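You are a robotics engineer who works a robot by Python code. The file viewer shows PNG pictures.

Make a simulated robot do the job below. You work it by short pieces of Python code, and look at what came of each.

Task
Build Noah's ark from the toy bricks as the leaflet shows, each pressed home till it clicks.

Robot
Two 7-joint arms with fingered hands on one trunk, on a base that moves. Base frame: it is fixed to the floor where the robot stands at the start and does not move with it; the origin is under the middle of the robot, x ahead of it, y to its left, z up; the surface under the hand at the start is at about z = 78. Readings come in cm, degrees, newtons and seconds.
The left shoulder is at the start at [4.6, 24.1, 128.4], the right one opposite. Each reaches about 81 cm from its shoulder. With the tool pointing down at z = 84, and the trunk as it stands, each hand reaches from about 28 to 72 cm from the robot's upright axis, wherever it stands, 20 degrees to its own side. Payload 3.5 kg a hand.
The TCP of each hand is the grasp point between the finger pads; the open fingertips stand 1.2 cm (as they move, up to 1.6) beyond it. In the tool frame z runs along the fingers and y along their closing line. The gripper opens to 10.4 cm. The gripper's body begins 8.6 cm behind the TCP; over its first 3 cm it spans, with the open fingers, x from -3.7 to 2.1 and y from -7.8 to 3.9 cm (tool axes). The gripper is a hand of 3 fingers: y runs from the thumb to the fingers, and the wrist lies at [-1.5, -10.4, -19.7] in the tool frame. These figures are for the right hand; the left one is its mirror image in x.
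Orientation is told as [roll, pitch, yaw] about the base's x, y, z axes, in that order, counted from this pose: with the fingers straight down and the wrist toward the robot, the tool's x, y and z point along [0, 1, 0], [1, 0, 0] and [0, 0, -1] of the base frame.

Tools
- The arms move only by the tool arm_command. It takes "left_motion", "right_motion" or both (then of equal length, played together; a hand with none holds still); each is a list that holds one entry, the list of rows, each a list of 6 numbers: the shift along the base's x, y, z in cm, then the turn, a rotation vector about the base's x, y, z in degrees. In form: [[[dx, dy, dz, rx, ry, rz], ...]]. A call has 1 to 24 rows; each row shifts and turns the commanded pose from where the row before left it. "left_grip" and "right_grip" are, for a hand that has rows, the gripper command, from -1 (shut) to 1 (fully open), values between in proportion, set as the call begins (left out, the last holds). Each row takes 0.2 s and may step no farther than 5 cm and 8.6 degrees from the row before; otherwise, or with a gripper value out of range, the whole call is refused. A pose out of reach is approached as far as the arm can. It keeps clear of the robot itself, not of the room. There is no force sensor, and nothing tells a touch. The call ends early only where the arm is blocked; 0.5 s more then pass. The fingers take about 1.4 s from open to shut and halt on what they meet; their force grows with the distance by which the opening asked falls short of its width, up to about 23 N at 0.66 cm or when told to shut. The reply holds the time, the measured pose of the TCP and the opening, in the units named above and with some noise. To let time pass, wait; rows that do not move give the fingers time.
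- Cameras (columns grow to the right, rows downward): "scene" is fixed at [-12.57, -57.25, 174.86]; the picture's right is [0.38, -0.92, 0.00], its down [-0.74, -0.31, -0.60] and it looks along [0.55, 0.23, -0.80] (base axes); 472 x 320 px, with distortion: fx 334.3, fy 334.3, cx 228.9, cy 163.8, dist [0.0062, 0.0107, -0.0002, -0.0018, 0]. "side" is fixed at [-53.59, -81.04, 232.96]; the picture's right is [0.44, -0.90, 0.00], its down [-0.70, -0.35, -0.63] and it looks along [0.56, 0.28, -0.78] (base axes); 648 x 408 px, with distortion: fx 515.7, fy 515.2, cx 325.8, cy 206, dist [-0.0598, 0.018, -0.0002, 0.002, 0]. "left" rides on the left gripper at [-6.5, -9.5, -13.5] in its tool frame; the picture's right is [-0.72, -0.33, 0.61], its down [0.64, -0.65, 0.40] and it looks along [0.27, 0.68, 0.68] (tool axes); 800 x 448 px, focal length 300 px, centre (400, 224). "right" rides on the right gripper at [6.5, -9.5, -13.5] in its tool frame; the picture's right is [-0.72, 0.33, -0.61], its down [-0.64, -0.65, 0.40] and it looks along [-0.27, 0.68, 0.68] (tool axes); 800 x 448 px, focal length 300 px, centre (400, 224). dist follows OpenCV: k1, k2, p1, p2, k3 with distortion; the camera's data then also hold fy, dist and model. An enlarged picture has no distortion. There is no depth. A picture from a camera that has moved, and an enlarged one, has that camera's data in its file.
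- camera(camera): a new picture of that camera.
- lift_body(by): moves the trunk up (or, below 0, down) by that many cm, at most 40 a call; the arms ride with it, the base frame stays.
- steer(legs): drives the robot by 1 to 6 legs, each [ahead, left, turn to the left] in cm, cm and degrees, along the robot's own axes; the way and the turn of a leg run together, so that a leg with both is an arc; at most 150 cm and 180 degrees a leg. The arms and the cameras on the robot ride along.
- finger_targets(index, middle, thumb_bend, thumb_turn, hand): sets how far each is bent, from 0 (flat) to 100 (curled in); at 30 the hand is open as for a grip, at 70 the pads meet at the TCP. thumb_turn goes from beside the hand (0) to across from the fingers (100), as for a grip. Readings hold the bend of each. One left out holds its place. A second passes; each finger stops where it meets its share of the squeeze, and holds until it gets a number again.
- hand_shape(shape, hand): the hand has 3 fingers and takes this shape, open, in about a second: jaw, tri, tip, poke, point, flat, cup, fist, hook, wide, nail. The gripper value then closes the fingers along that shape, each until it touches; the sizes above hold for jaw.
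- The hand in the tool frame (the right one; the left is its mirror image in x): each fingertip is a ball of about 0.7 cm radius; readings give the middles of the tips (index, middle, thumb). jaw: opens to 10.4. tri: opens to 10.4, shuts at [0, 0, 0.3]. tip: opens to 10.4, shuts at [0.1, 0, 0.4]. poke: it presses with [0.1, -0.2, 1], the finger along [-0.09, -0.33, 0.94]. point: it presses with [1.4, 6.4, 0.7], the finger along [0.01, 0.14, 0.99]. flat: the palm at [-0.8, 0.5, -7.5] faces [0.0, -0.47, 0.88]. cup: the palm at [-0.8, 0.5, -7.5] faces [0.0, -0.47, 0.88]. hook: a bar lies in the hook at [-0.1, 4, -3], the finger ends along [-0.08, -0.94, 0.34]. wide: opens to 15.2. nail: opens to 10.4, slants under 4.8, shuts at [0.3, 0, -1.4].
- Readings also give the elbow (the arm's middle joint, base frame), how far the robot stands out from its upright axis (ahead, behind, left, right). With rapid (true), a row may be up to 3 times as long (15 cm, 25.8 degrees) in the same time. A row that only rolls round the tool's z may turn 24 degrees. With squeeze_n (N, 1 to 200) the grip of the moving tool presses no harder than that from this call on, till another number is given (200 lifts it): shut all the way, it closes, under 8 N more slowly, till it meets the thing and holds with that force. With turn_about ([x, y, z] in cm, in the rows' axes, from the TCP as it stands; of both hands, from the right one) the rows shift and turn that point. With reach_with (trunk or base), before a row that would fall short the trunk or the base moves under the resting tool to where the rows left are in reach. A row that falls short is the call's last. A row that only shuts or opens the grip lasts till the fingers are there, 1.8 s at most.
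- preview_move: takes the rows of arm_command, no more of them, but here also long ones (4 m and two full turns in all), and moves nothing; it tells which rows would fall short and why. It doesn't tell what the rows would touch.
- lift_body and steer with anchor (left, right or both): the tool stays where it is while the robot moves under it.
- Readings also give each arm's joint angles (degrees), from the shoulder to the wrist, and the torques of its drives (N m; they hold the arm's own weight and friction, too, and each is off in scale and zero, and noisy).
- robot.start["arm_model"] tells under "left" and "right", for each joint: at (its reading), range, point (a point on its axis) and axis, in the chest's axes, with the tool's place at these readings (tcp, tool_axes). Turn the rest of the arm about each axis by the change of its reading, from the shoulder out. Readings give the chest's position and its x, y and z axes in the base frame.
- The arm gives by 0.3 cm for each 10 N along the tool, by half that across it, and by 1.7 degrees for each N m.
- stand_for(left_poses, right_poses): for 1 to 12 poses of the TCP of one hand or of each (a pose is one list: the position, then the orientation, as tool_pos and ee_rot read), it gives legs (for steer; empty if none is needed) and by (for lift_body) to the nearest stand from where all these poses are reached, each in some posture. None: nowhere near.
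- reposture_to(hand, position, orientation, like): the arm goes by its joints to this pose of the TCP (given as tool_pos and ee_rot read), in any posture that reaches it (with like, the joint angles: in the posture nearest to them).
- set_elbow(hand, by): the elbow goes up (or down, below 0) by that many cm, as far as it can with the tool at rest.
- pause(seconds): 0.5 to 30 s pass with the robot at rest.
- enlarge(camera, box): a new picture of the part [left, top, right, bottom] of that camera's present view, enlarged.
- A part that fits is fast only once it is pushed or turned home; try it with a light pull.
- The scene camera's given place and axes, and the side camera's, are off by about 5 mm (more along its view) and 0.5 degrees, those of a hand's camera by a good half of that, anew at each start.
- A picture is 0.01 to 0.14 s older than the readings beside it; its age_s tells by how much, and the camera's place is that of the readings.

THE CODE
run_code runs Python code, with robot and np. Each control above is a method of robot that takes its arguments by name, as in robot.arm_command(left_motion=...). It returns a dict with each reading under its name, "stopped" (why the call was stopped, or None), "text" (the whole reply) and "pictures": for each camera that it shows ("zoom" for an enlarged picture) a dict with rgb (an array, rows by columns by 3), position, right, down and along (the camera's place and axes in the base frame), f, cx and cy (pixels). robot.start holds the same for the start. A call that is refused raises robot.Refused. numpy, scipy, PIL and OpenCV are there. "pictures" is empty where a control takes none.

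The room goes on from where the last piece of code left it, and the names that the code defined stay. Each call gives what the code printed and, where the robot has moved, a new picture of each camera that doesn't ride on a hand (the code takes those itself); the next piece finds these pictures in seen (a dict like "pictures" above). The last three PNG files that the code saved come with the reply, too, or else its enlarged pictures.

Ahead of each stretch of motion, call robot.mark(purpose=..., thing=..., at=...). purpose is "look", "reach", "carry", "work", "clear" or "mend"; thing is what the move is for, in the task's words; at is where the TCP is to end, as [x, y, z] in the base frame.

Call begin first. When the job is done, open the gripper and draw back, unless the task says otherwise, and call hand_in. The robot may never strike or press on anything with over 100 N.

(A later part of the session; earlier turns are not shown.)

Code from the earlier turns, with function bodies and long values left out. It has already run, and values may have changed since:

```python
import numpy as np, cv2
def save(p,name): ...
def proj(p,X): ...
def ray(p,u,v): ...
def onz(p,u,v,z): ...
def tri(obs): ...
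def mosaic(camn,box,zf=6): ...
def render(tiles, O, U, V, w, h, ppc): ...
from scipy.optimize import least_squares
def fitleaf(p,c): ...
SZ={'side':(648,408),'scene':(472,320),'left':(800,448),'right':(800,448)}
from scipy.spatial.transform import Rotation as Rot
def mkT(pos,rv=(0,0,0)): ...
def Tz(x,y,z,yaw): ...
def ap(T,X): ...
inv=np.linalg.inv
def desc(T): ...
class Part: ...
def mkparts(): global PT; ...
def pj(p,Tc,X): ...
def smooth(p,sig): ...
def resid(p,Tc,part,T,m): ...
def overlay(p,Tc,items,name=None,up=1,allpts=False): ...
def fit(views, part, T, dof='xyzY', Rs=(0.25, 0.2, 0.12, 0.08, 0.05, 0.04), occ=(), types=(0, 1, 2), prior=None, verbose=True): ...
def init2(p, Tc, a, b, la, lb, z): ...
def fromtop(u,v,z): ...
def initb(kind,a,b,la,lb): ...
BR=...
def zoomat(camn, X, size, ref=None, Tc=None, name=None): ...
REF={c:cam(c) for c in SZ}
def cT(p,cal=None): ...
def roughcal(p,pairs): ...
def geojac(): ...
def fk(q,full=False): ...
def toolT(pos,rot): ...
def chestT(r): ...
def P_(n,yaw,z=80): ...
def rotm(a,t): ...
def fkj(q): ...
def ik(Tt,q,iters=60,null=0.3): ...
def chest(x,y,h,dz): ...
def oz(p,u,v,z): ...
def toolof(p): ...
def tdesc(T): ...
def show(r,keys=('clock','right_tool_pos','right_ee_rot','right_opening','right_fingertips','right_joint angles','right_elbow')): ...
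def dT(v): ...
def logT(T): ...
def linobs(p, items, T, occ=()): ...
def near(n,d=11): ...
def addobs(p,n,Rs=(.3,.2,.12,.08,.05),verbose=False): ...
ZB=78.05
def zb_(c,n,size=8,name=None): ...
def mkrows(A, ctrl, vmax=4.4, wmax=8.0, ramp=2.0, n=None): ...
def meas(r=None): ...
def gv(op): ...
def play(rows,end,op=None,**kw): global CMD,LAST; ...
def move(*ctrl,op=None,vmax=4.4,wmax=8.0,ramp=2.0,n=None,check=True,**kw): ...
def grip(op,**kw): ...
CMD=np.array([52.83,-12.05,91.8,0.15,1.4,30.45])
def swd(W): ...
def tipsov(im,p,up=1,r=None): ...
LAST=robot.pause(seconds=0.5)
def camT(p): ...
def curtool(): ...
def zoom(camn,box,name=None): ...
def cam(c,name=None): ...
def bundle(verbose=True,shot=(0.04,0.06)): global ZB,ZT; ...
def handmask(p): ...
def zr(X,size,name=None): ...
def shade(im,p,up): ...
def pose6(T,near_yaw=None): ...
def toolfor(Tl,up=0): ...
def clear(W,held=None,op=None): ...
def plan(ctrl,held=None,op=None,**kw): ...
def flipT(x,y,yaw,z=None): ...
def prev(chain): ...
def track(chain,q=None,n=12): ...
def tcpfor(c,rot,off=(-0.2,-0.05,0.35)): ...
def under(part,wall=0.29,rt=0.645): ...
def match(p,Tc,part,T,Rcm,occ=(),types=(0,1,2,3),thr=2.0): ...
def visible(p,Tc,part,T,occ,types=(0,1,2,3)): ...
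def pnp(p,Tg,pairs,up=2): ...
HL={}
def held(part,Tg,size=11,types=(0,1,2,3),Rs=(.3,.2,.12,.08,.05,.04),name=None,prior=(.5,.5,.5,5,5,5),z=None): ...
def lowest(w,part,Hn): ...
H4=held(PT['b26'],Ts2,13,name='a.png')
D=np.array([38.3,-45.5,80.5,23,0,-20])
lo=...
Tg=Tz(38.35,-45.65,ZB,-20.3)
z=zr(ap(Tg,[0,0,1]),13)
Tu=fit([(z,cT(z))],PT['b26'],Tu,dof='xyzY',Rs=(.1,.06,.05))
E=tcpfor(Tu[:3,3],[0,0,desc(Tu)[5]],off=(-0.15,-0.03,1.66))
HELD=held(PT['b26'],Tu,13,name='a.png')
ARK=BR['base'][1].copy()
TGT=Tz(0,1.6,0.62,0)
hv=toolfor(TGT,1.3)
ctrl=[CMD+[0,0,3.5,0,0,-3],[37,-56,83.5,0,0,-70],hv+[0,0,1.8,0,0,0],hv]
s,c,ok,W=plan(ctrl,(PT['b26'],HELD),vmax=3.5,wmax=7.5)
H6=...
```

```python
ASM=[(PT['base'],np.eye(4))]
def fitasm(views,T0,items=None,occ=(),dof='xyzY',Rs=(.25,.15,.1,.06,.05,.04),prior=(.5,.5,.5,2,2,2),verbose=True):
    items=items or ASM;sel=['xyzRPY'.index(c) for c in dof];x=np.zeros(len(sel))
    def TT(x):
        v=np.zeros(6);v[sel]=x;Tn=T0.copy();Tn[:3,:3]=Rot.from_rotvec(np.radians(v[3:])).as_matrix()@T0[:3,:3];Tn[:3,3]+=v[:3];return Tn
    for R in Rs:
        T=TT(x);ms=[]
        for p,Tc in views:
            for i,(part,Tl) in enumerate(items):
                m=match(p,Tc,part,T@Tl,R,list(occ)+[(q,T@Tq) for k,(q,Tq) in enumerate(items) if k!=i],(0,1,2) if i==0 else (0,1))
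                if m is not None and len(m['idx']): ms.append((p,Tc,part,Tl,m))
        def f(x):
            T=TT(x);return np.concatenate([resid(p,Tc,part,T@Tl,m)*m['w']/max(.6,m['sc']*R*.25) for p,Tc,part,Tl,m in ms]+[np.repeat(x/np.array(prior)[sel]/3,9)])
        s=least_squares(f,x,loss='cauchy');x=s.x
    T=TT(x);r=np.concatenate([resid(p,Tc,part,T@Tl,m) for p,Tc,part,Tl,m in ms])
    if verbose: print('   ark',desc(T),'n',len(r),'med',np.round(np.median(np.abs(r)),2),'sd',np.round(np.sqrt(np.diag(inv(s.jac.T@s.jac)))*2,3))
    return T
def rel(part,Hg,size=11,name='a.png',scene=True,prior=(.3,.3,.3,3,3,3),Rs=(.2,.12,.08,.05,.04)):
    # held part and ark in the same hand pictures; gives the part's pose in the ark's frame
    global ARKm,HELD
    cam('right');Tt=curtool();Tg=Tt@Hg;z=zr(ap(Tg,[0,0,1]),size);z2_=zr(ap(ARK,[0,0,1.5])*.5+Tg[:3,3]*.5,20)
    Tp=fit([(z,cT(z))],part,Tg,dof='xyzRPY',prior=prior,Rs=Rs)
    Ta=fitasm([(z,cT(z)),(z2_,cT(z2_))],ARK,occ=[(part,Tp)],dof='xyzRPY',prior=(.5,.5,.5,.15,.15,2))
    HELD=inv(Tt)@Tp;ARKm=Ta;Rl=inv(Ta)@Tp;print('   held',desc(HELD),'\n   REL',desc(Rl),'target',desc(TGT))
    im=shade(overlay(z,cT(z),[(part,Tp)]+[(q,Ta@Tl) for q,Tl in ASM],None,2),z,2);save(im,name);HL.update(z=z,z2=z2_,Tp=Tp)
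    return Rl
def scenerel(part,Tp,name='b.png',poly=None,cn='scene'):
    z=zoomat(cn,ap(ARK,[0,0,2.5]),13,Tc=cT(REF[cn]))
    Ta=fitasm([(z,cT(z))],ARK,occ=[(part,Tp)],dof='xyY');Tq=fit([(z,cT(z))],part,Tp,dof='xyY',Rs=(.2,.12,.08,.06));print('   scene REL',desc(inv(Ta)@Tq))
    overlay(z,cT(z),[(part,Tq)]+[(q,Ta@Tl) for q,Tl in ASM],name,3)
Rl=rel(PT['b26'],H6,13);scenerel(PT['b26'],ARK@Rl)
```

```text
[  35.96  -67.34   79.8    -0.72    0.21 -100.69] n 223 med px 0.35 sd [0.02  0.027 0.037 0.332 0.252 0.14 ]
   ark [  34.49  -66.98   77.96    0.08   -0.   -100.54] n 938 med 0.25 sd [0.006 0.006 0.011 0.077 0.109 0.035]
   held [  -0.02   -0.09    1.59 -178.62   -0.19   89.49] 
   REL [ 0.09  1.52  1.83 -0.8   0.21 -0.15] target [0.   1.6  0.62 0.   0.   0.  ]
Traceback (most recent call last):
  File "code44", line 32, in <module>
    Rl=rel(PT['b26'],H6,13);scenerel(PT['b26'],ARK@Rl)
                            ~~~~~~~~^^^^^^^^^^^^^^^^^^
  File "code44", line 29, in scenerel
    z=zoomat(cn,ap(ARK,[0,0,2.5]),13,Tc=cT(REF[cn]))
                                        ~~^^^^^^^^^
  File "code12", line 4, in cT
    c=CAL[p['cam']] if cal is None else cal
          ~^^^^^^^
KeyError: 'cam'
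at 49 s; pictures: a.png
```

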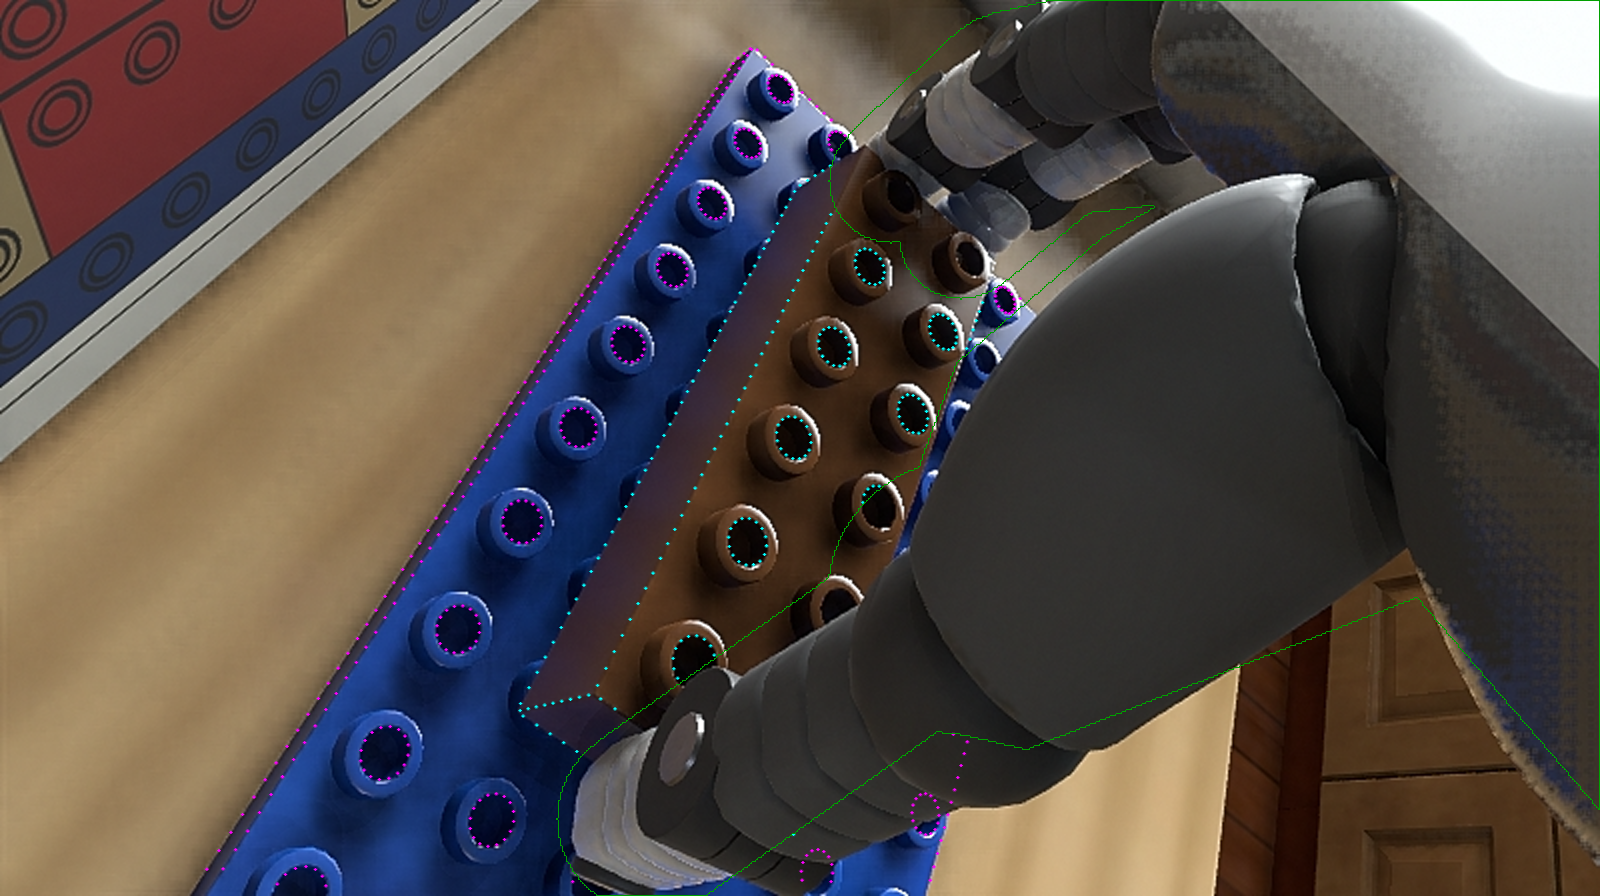

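```python
for c in SZ: REF[c]['cam']=c
def aim(up,off=(0,0)):
    want=pose6(ARKm@Tz(off[0],off[1],up,0)@TGT@inv(HELD));d=want-meas();d[3:]=(d[3:]+180)%360-180;return CMD+d
scenerel(PT['b26'],ARK@Rl)
move(aim(0.5),vmax=0.8)
Rl=rel(PT['b26'],HELD,13);scenerel(PT['b26'],ARK@Rl);print(LAST['right_joint torques'])
```

```text
ark [  34.38  -67.03   77.92    0.      0.   -100.63] n 841 med 0.2 sd [0.004 0.004 0.042]
[  35.8   -67.41   79.76   -0.8     0.21 -100.33] n 380 med px 0.27 sd [0.006 0.007 0.123]
   scene REL [ 0.12  1.46  1.83 -0.8   0.21  0.3 ]
stopped: None | clock=50.3 tool_pos=[36.16, -67.35, 80.77] ee_rot=[-1.4, -0.2, -101.3] opening=8.86 fingertips=[[0.53, 5.22, 0.45], [-1.15, 5.32, 0.44], [-0.02, -5.32, 0.23]] joint angles=[-31.7, 23.5, 77.9, 91.3, 10.3, -86.0, 64.7] elbow=[15.62, -39.45, 97.29]
   cmd [  36.15  -67.3    80.78   -1.16   -0.09 -101.28] meas-cmd [ 0.01 -0.05 -0.01 -0.24 -0.11 -0.02]
[  36.1   -67.28   79.14   -0.1    -0.04 -100.72] n 223 med px 0.28 sd [0.022 0.031 0.04  0.364 0.239 0.144]
   ark [  34.43  -66.97   78.01    0.09   -0.06 -100.65] n 907 med 0.27 sd [0.006 0.006 0.011 0.081 0.112 0.037]
   held [  -0.04   -0.06    1.63 -178.7    -0.14   89.42] 
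   REL [-0.01  1.69  1.13 -0.18  0.02 -0.07] target [0.   1.6  0.62 0.   0.   0.  ]
   ark [  34.38  -67.03   77.92    0.      0.   -100.62] n 876 med 0.2 sd [0.004 0.004 0.042]
[  36.03  -67.33   79.06   -0.18    0.02 -100.41] n 379 med px 0.33 sd [0.007 0.007 0.132]
   scene REL [-0.01  1.68  1.13 -0.18  0.02  0.21]
[-4.74, 8.81, 4.61, 4.56, -0.53, 0.29, -0.06]
at 50 s; pictures: scene, side, a.png, b.png
```

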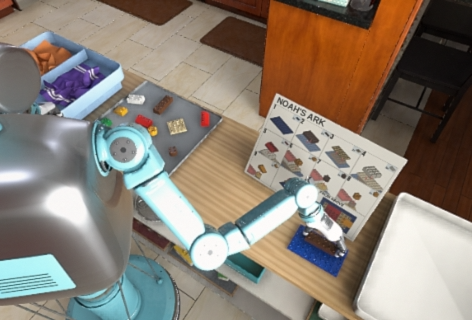

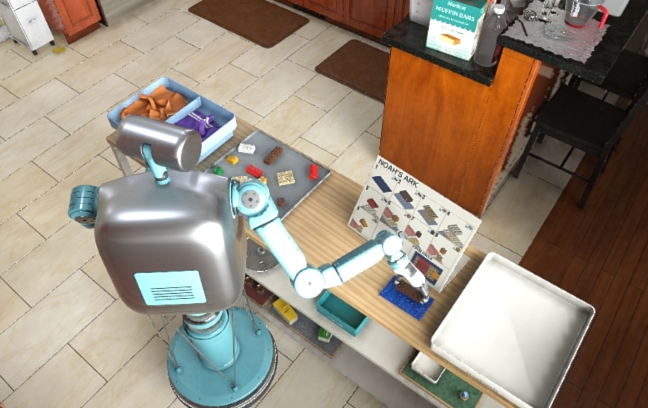

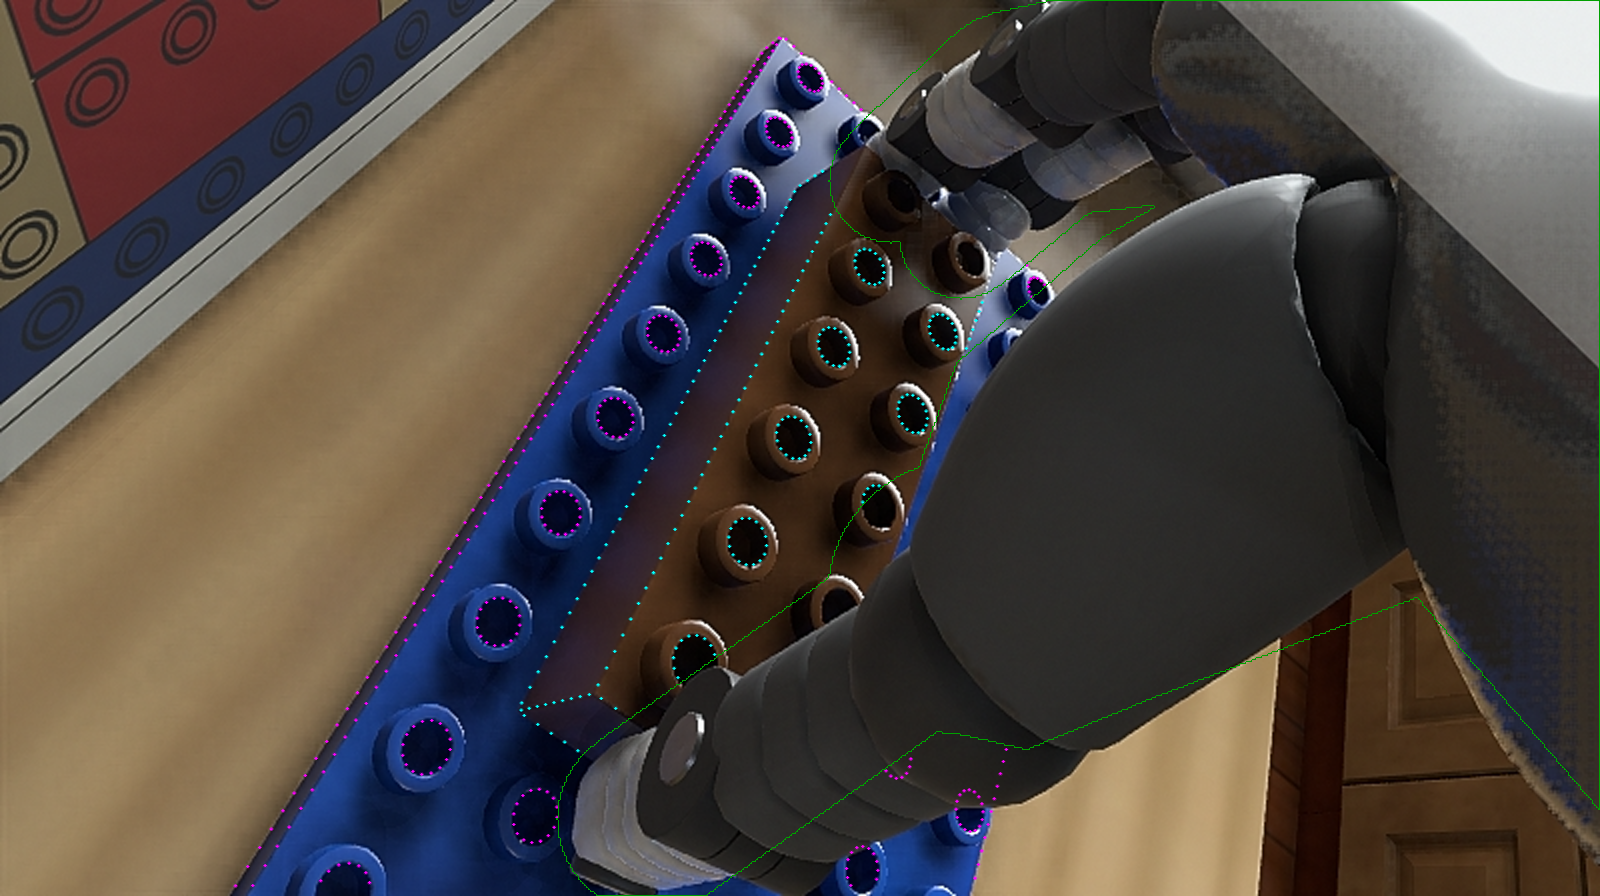

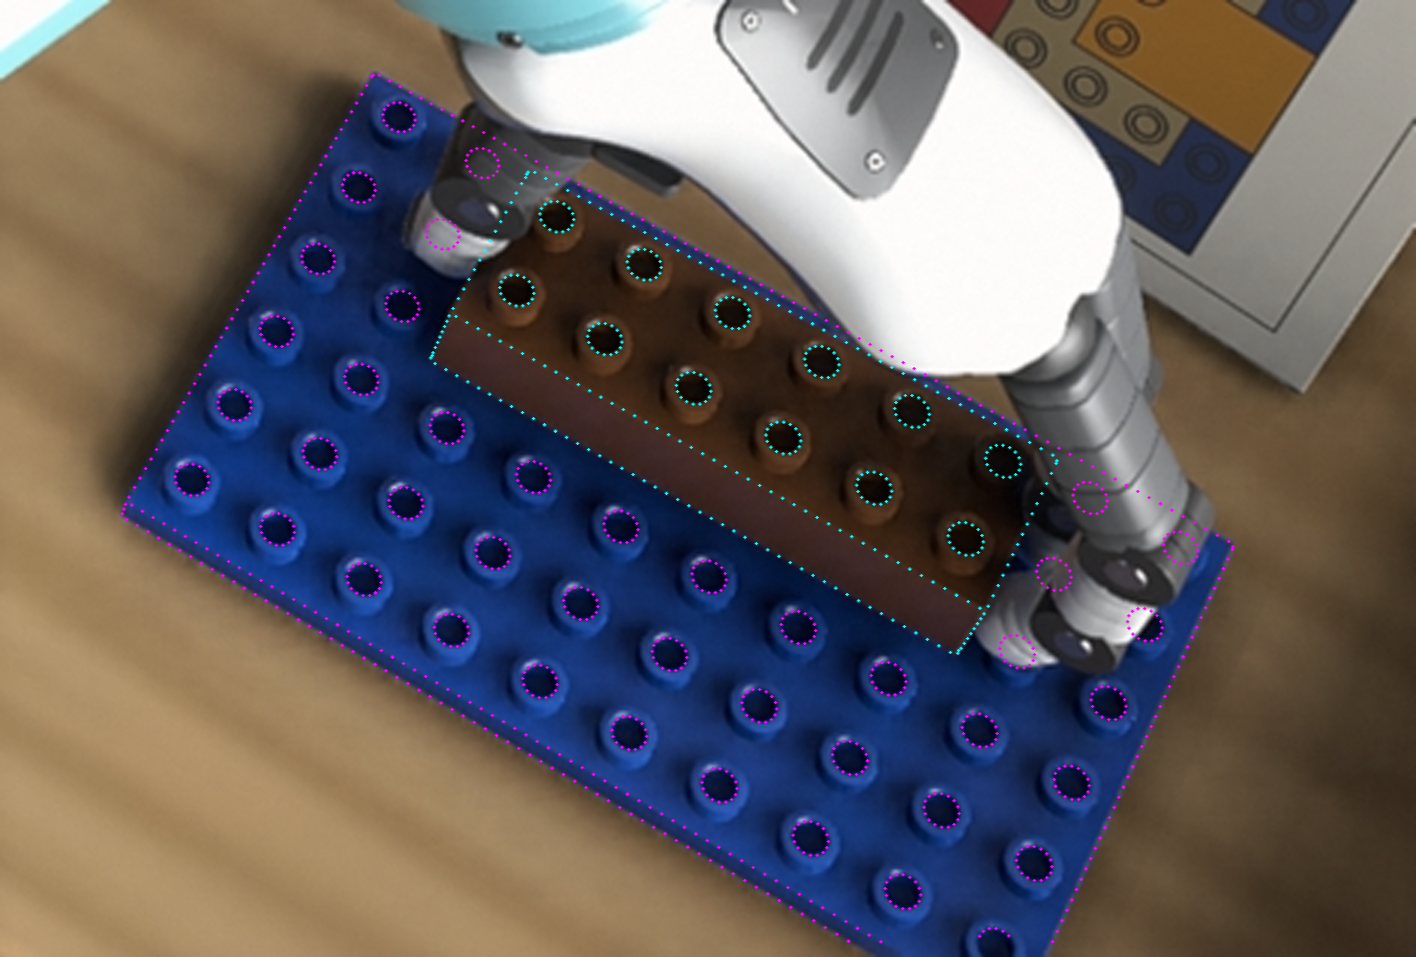

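```python
robot.mark(purpose='work',thing='first brown 2x6 brick',at=[float(x) for x in toolfor(TGT)[:3]])
a=aim(0.42,(0,0.02));move(a,a+[0,0,-0.55,0,0,0],vmax=0.3)
Rl=rel(PT['b26'],HELD,13);scenerel(PT['b26'],ARK@Rl);print(LAST['right_joint torques'])
```

```text
stopped: None | clock=51.4 tool_pos=[36.15, -67.24, 80.63] ee_rot=[-1.0, -0.3, -101.3] opening=8.81 fingertips=[[0.53, 5.22, 0.45], [-1.15, 5.32, 0.44], [-0.02, -5.32, 0.23]] joint angles=[-31.4, 23.2, 77.9, 91.1, 10.1, -85.3, 64.8] elbow=[15.92, -39.68, 97.43]
   cmd [  36.07  -67.29   80.14   -0.98   -0.11 -101.22] meas-cmd [ 0.08  0.05  0.49 -0.02 -0.19 -0.08]
[  36.08  -67.16   79.09   -0.31    0.11 -100.72] n 221 med px 0.31 sd [0.021 0.029 0.04  0.352 0.24  0.147]
   ark [  34.49  -66.89   78.09    0.04   -0.12 -100.6 ] n 916 med 0.25 sd [0.006 0.006 0.01  0.078 0.109 0.035]
   held [  -0.06   -0.08    1.54 -179.3    -0.4    89.41] 
   REL [-0.03  1.61  1.   -0.35  0.23 -0.12] target [0.   1.6  0.62 0.   0.   0.  ]
   ark [  34.47  -67.03   77.92    0.      0.   -100.57] n 924 med 0.25 sd [0.004 0.004 0.042]
[  36.03  -67.31   78.93   -0.35    0.23 -100.42] n 385 med px 0.3 sd [0.006 0.007 0.129]
   scene REL [-0.02  1.59  1.   -0.35  0.23  0.14]
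[-3.92, 6.5, 2.78, 2.88, 0.16, 0.12, -0.1]
at 51 s; pictures: scene, side, a.png, b.png
```

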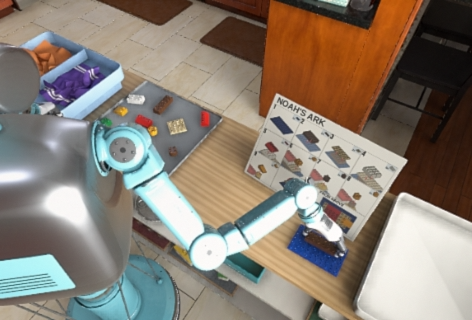

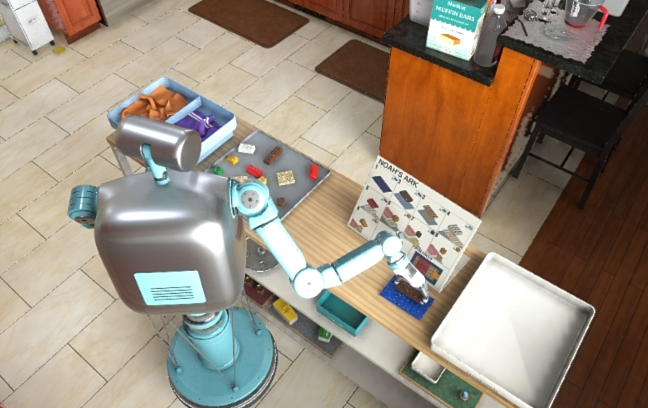

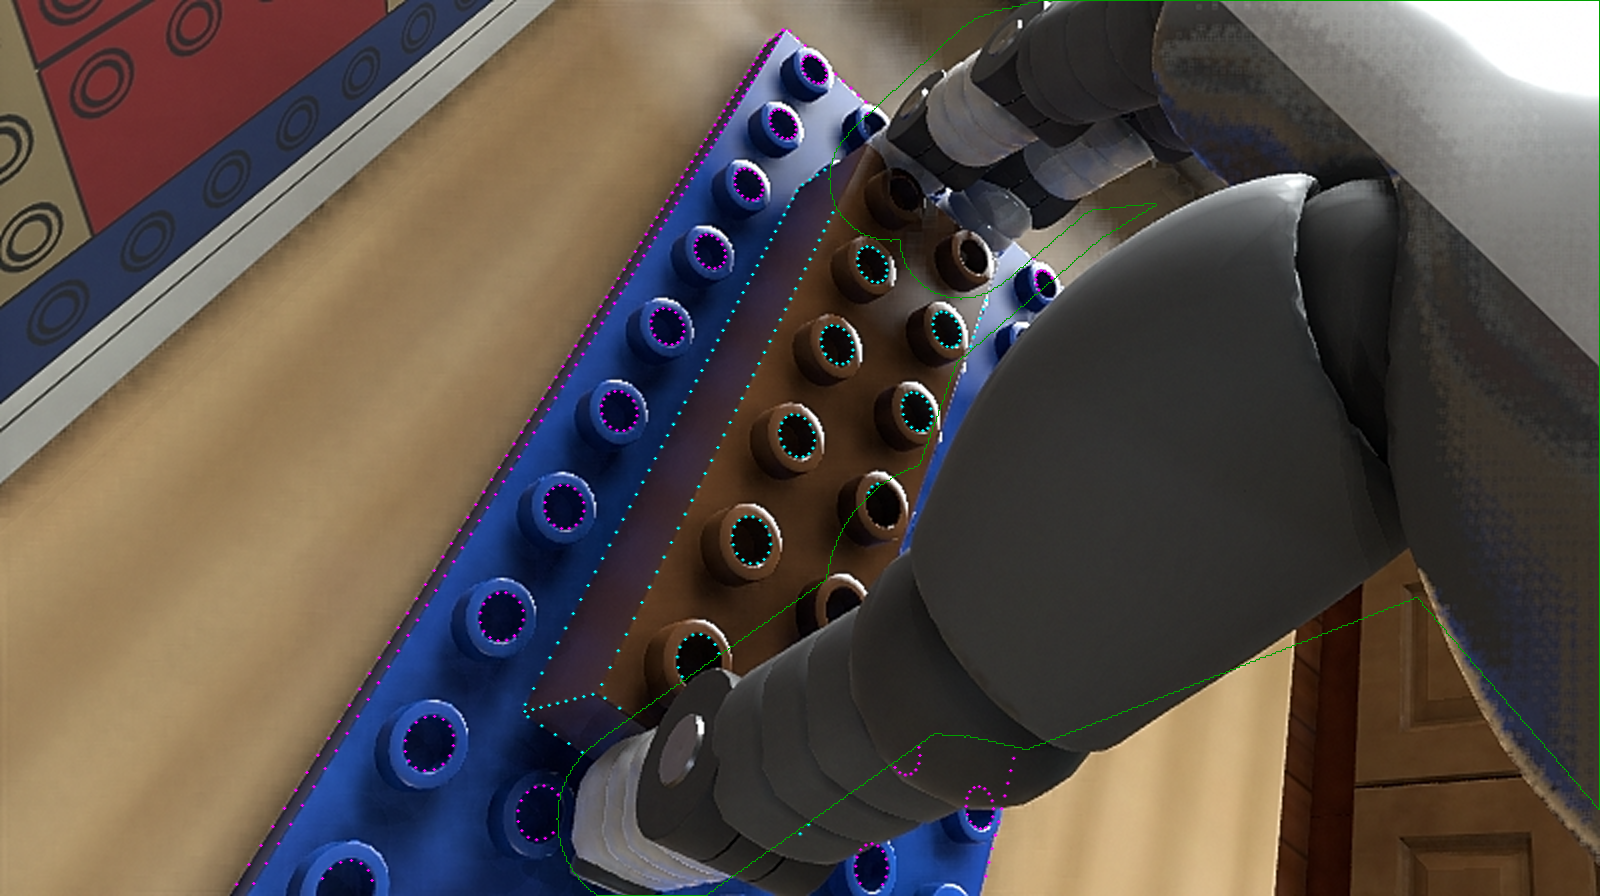

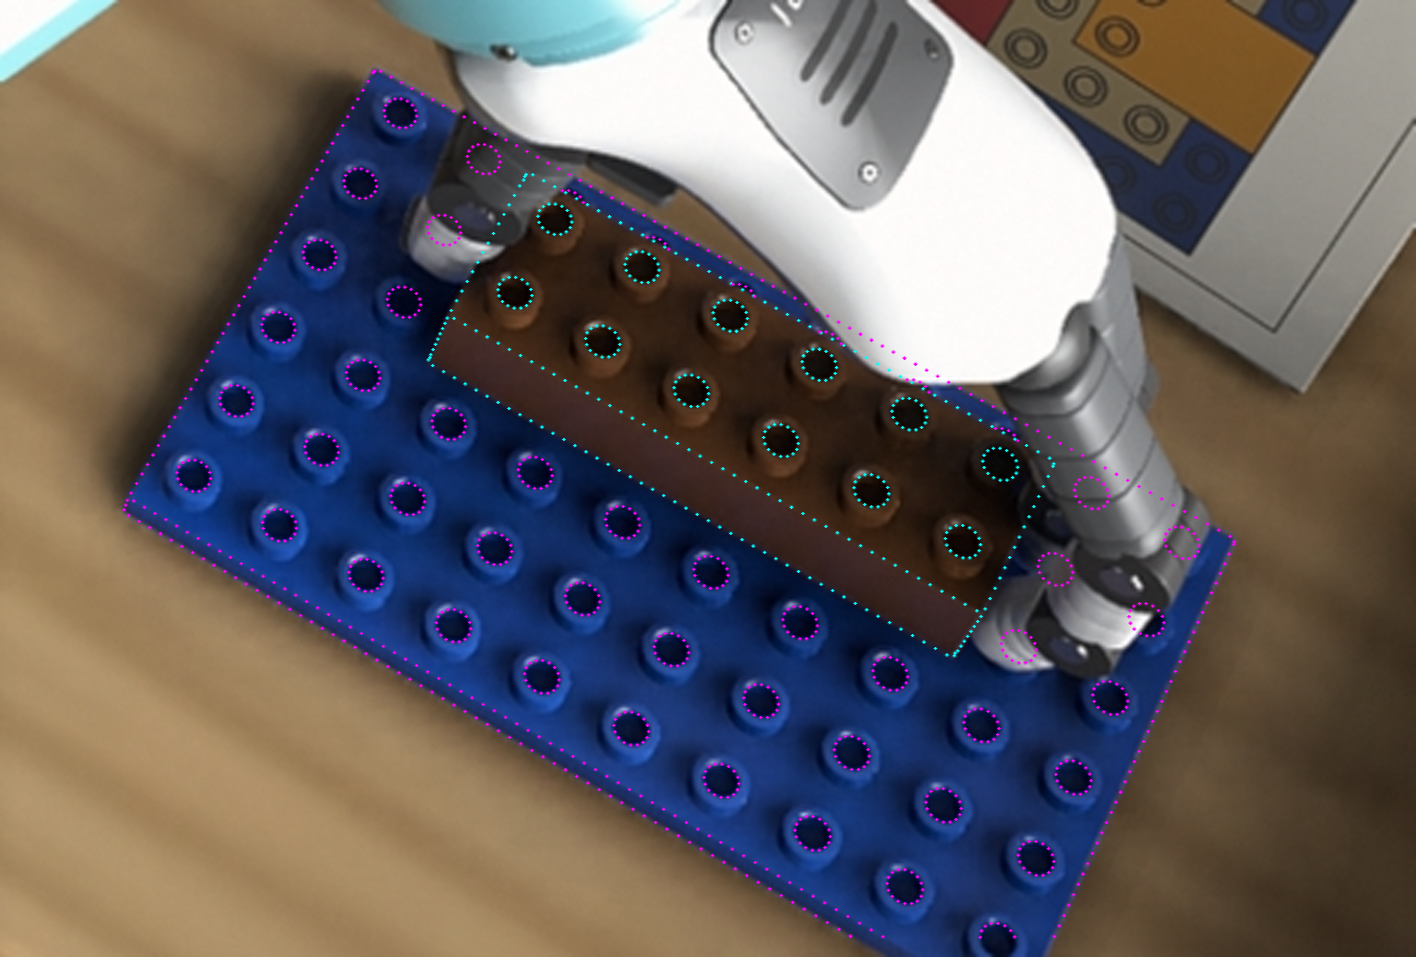

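```python
def force(t0,r=None):
    r=r or LAST;R,p,J,Pp=fkj(np.array(r['right_joint angles']));d=np.array(r['right_joint torques'])-np.array(t0)
    Jv=chestT(r)[:3,:3]@J[:3]/100;F=np.linalg.lstsq(Jv.T,d,rcond=None)[0];return np.round(F,1),round(float(Jv[2]@d/(Jv[2]@Jv[2])),1)
t0=[-4.74, 8.81, 4.61, 4.56, -0.53, 0.29, -0.06];print(force(t0))
ARK=Tz(34.47,-67.03,ZB,-100.57)
move(CMD+[0,0,-0.6,0,0,0],vmax=0.25,op=0,squeeze_n=18);print(force(t0))
Rl=rel(PT['b26'],HELD,13,Rs=(.3,.2,.12,.08,.05,.04));scenerel(PT['b26'],ARK@Rl)
```

```text
(array([ 0.6, -0.6, -7.3]), -6.6)
stopped: None | clock=52.6 tool_pos=[36.26, -67.29, 80.37] ee_rot=[-0.9, -0.5, -101.3] opening=8.74 fingertips=[[0.53, 5.22, 0.45], [-1.21, 5.32, 0.39], [0.03, -5.25, 0.24]] joint angles=[-31.2, 23.2, 77.7, 90.8, 9.8, -84.8, 64.9] elbow=[15.63, -39.29, 97.06]
   cmd [  36.07  -67.29   79.54   -0.98   -0.11 -101.22] meas-cmd [ 0.19  0.    0.83  0.08 -0.39 -0.08]
(array([ -1.5,   0.6, -13.8]), -15.0)
[  36.14  -67.2    78.9    -1.02    0.03 -100.72] n 215 med px 0.3 sd [0.023 0.033 0.042 0.399 0.237 0.158]
   ark [  34.56  -66.92   77.93    0.01   -0.12 -100.65] n 893 med 0.26 sd [0.006 0.006 0.011 0.081 0.115 0.037]
   held [ -0.11  -0.07   1.47 179.89  -0.52  89.42] 
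   REL [-0.02  1.61  0.97 -1.03  0.14 -0.07] target [0.   1.6  0.62 0.   0.   0.  ]
   ark [  34.48  -67.05   77.92    0.      0.   -100.5 ] n 924 med 0.23 sd [0.004 0.004 0.041]
[  36.05  -67.33   78.9    -1.03    0.14 -100.37] n 384 med px 0.29 sd [0.006 0.007 0.123]
   scene REL [-0.    1.59  0.97 -1.03  0.14  0.13]
at 53 s; pictures: scene, side, a.png, b.png
```

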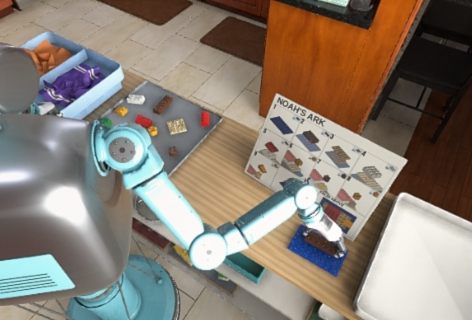

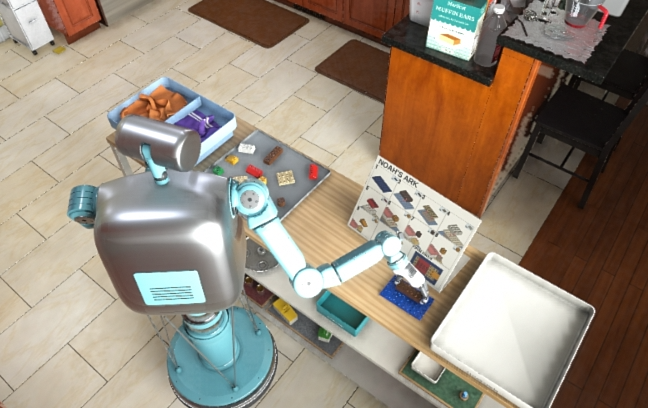

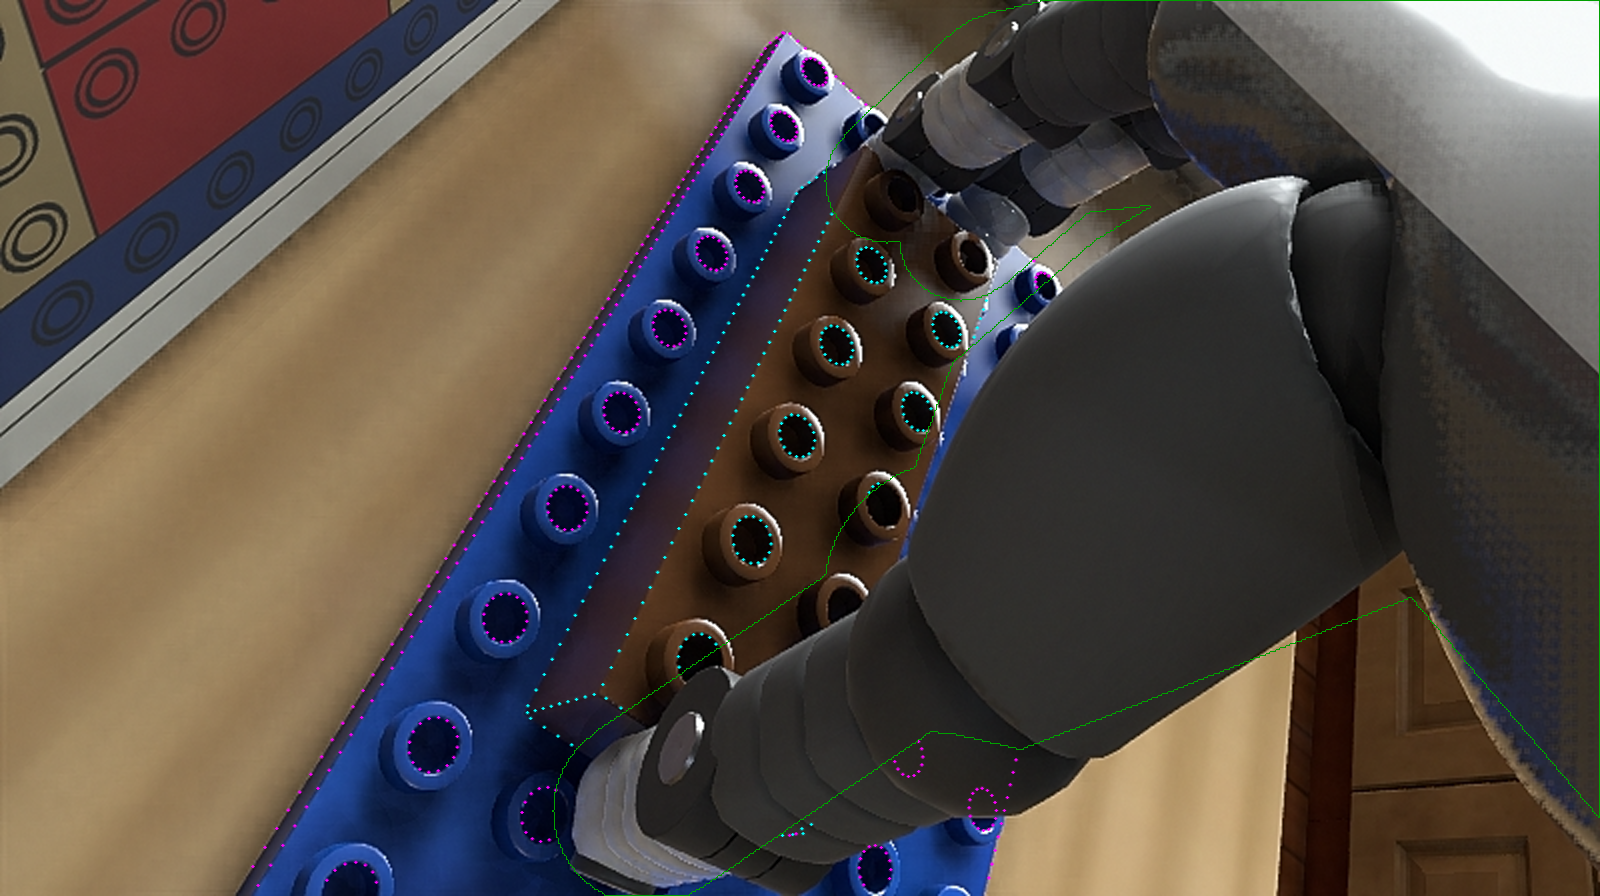

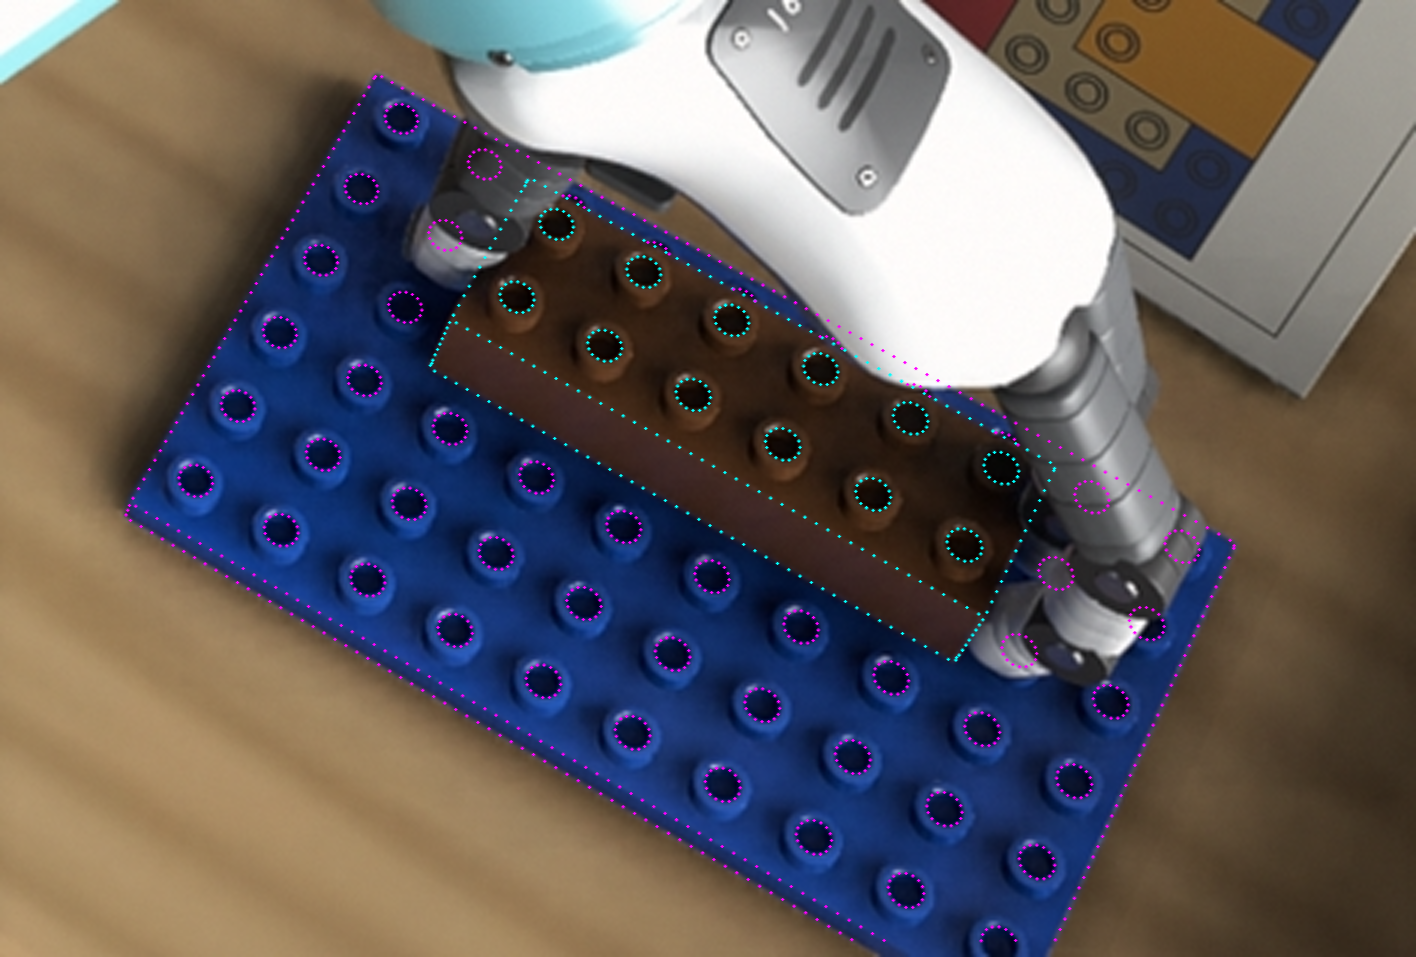

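```python
move(CMD+[-0.05,0,-0.7,0,0,0],vmax=0.4,op=0,squeeze_n=23);print(force(t0))
Rl=rel(PT['b26'],HELD,13,Rs=(.3,.2,.12,.08,.05,.04));scenerel(PT['b26'],ARK@Rl)
```

```text
stopped: None | clock=53.5 tool_pos=[36.34, -67.45, 80.24] ee_rot=[-0.5, -0.7, -101.3] opening=8.72 fingertips=[[0.53, 5.22, 0.45], [-1.21, 5.32, 0.39], [-0.1, -5.25, 0.22]] joint angles=[-31.0, 23.1, 77.6, 90.5, 9.5, -84.3, 65.0] elbow=[15.55, -39.33, 96.98]
   cmd [  36.02  -67.29   78.84   -0.98   -0.11 -101.22] meas-cmd [ 0.32 -0.16  1.4   0.48 -0.59 -0.08]
(array([  1. ,  -2.8, -25.8]), -23.8)
[  36.2   -67.36   78.85   -1.06   -0.07 -100.67] n 212 med px 0.3 sd [0.024 0.036 0.044 0.402 0.233 0.159]
   ark [  34.62  -67.09   77.9     0.16   -0.07 -100.62] n 889 med 0.25 sd [0.006 0.006 0.01  0.079 0.114 0.036]
   held [ -0.14  -0.07   1.39 179.45  -0.63  89.36] 
   REL [-0.02  1.61  0.95 -1.22 -0.   -0.05] target [0.   1.6  0.62 0.   0.   0.  ]
   ark [  34.48  -67.05   77.92    0.      0.   -100.5 ] n 928 med 0.25 sd [0.004 0.004 0.042]
[  36.05  -67.33   78.87   -1.22   -0.   -100.37] n 382 med px 0.25 sd [0.006 0.007 0.123]
   scene REL [-0.01  1.59  0.95 -1.22 -0.    0.13]
at 54 s; pictures: scene, side, a.png, b.png
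```

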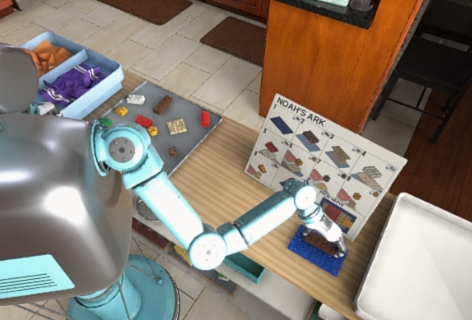

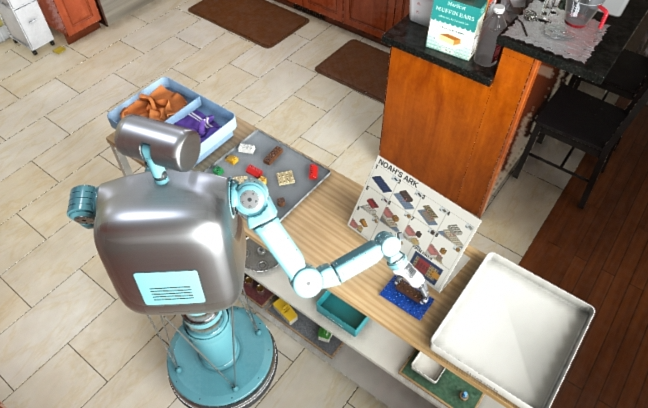

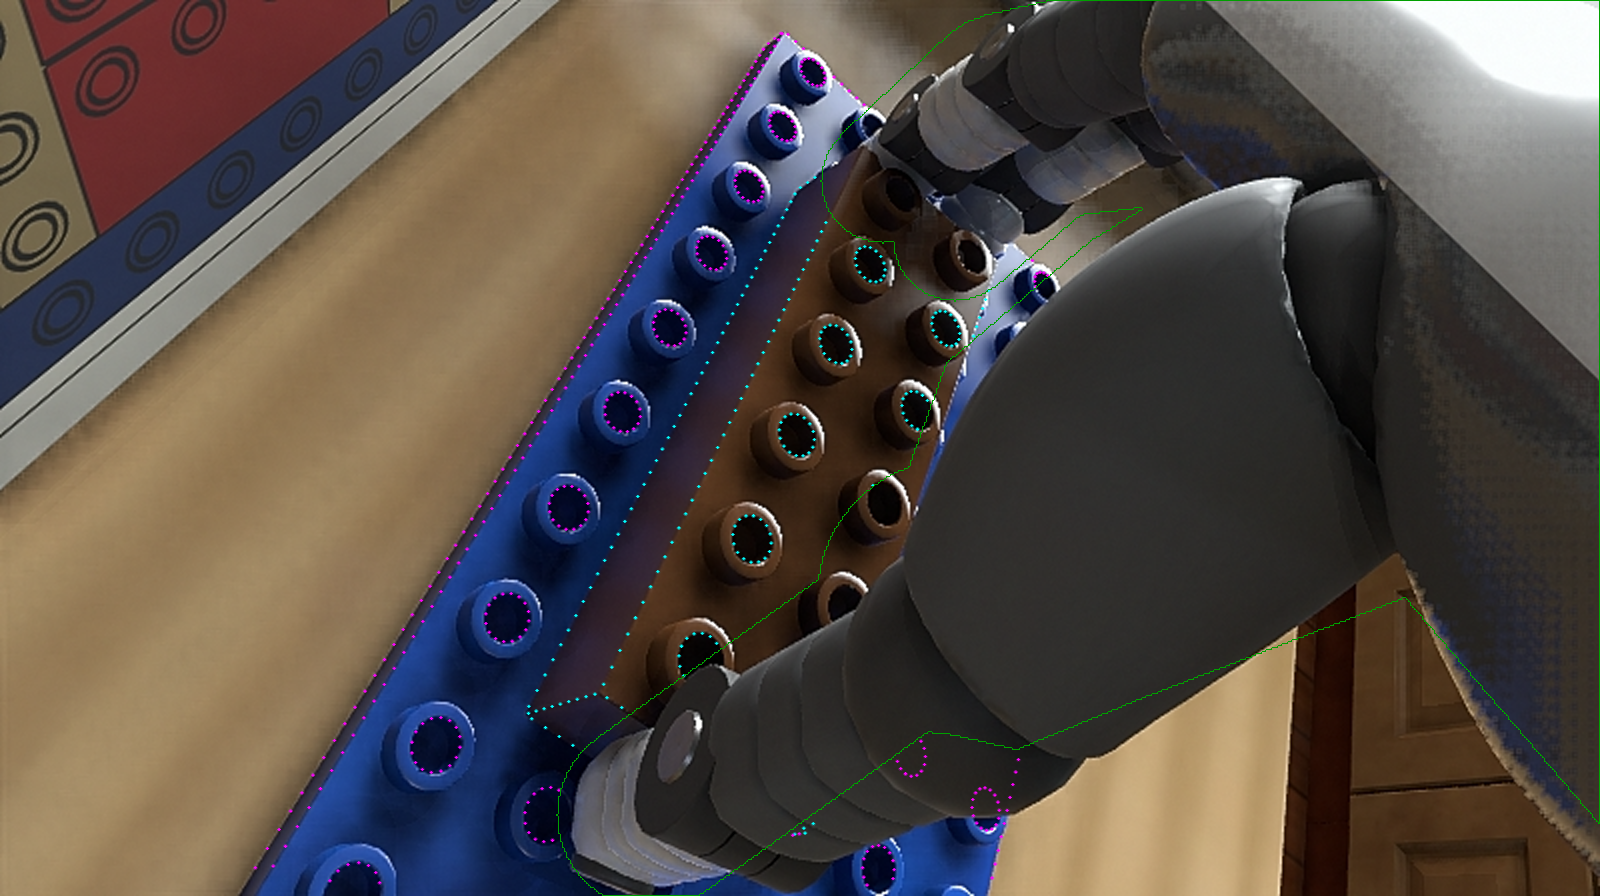

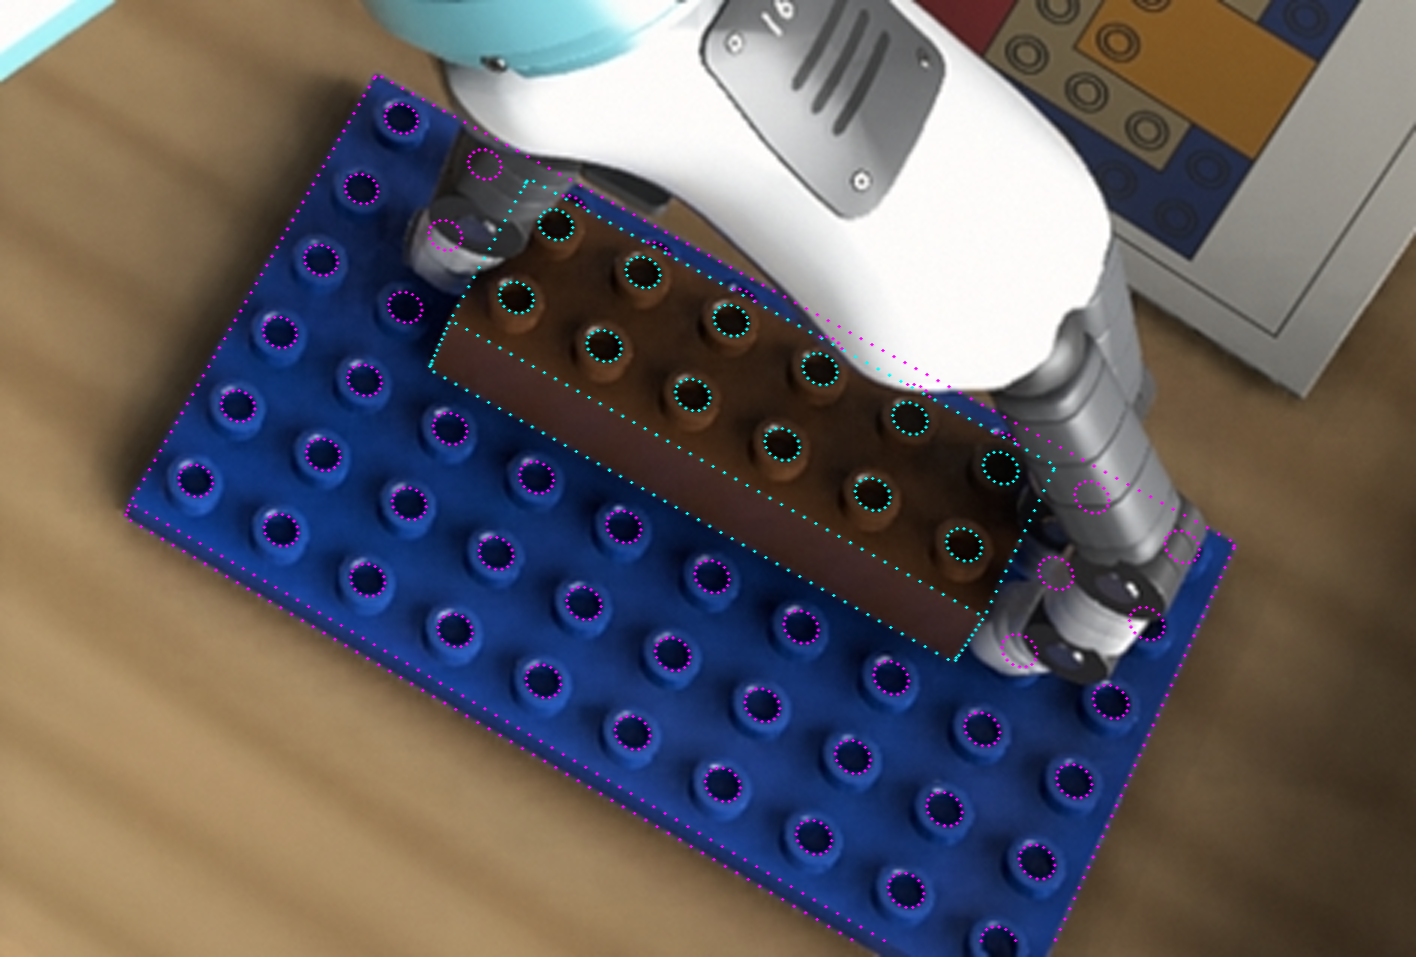

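```python
move(CMD+[-0.12,0.05,-0.8,0,0,0],vmax=0.4);print(force(t0))
Rl=rel(PT['b26'],HELD,13,Rs=(.3,.2,.12,.08,.05,.04));scenerel(PT['b26'],ARK@Rl)
```

```text
stopped: None | clock=54.8 tool_pos=[36.42, -67.46, 80.05] ee_rot=[-0.4, -1.1, -101.3] opening=8.67 fingertips=[[0.53, 5.22, 0.45], [-1.09, 5.34, 0.35], [-0.1, -5.25, 0.22]] joint angles=[-30.7, 22.9, 77.2, 90.1, 8.9, -83.4, 65.3] elbow=[15.65, -39.3, 96.99]
   cmd [  35.9   -67.24   78.04   -0.98   -0.11 -101.22] meas-cmd [ 0.52 -0.22  2.01  0.58 -0.99 -0.08]
(array([ -0.8,  -3.8, -36.9]), -35.6)
[  36.19  -67.34   78.83   -4.74    0.04 -100.72] n 216 med px 0.29 sd [0.023 0.036 0.042 0.412 0.223 0.159]
   ark [  34.62  -67.07   77.97    0.01   -0.09 -100.67] n 876 med 0.24 sd [0.006 0.006 0.01  0.08  0.115 0.037]
   held [ -0.24  -0.09   1.22 175.67  -1.14  89.41] 
   REL [-0.02  1.6   0.86 -4.75  0.13 -0.06] target [0.   1.6  0.62 0.   0.   0.  ]
   ark [  34.48  -67.05   77.92    0.      0.   -100.5 ] n 921 med 0.25 sd [0.004 0.004 0.042]
[  36.04  -67.33   78.79   -4.75    0.13 -100.34] n 378 med px 0.32 sd [0.007 0.008 0.132]
   scene REL [-0.01  1.59  0.86 -4.75  0.13  0.15]
at 55 s; pictures: scene, side, a.png, b.png
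```

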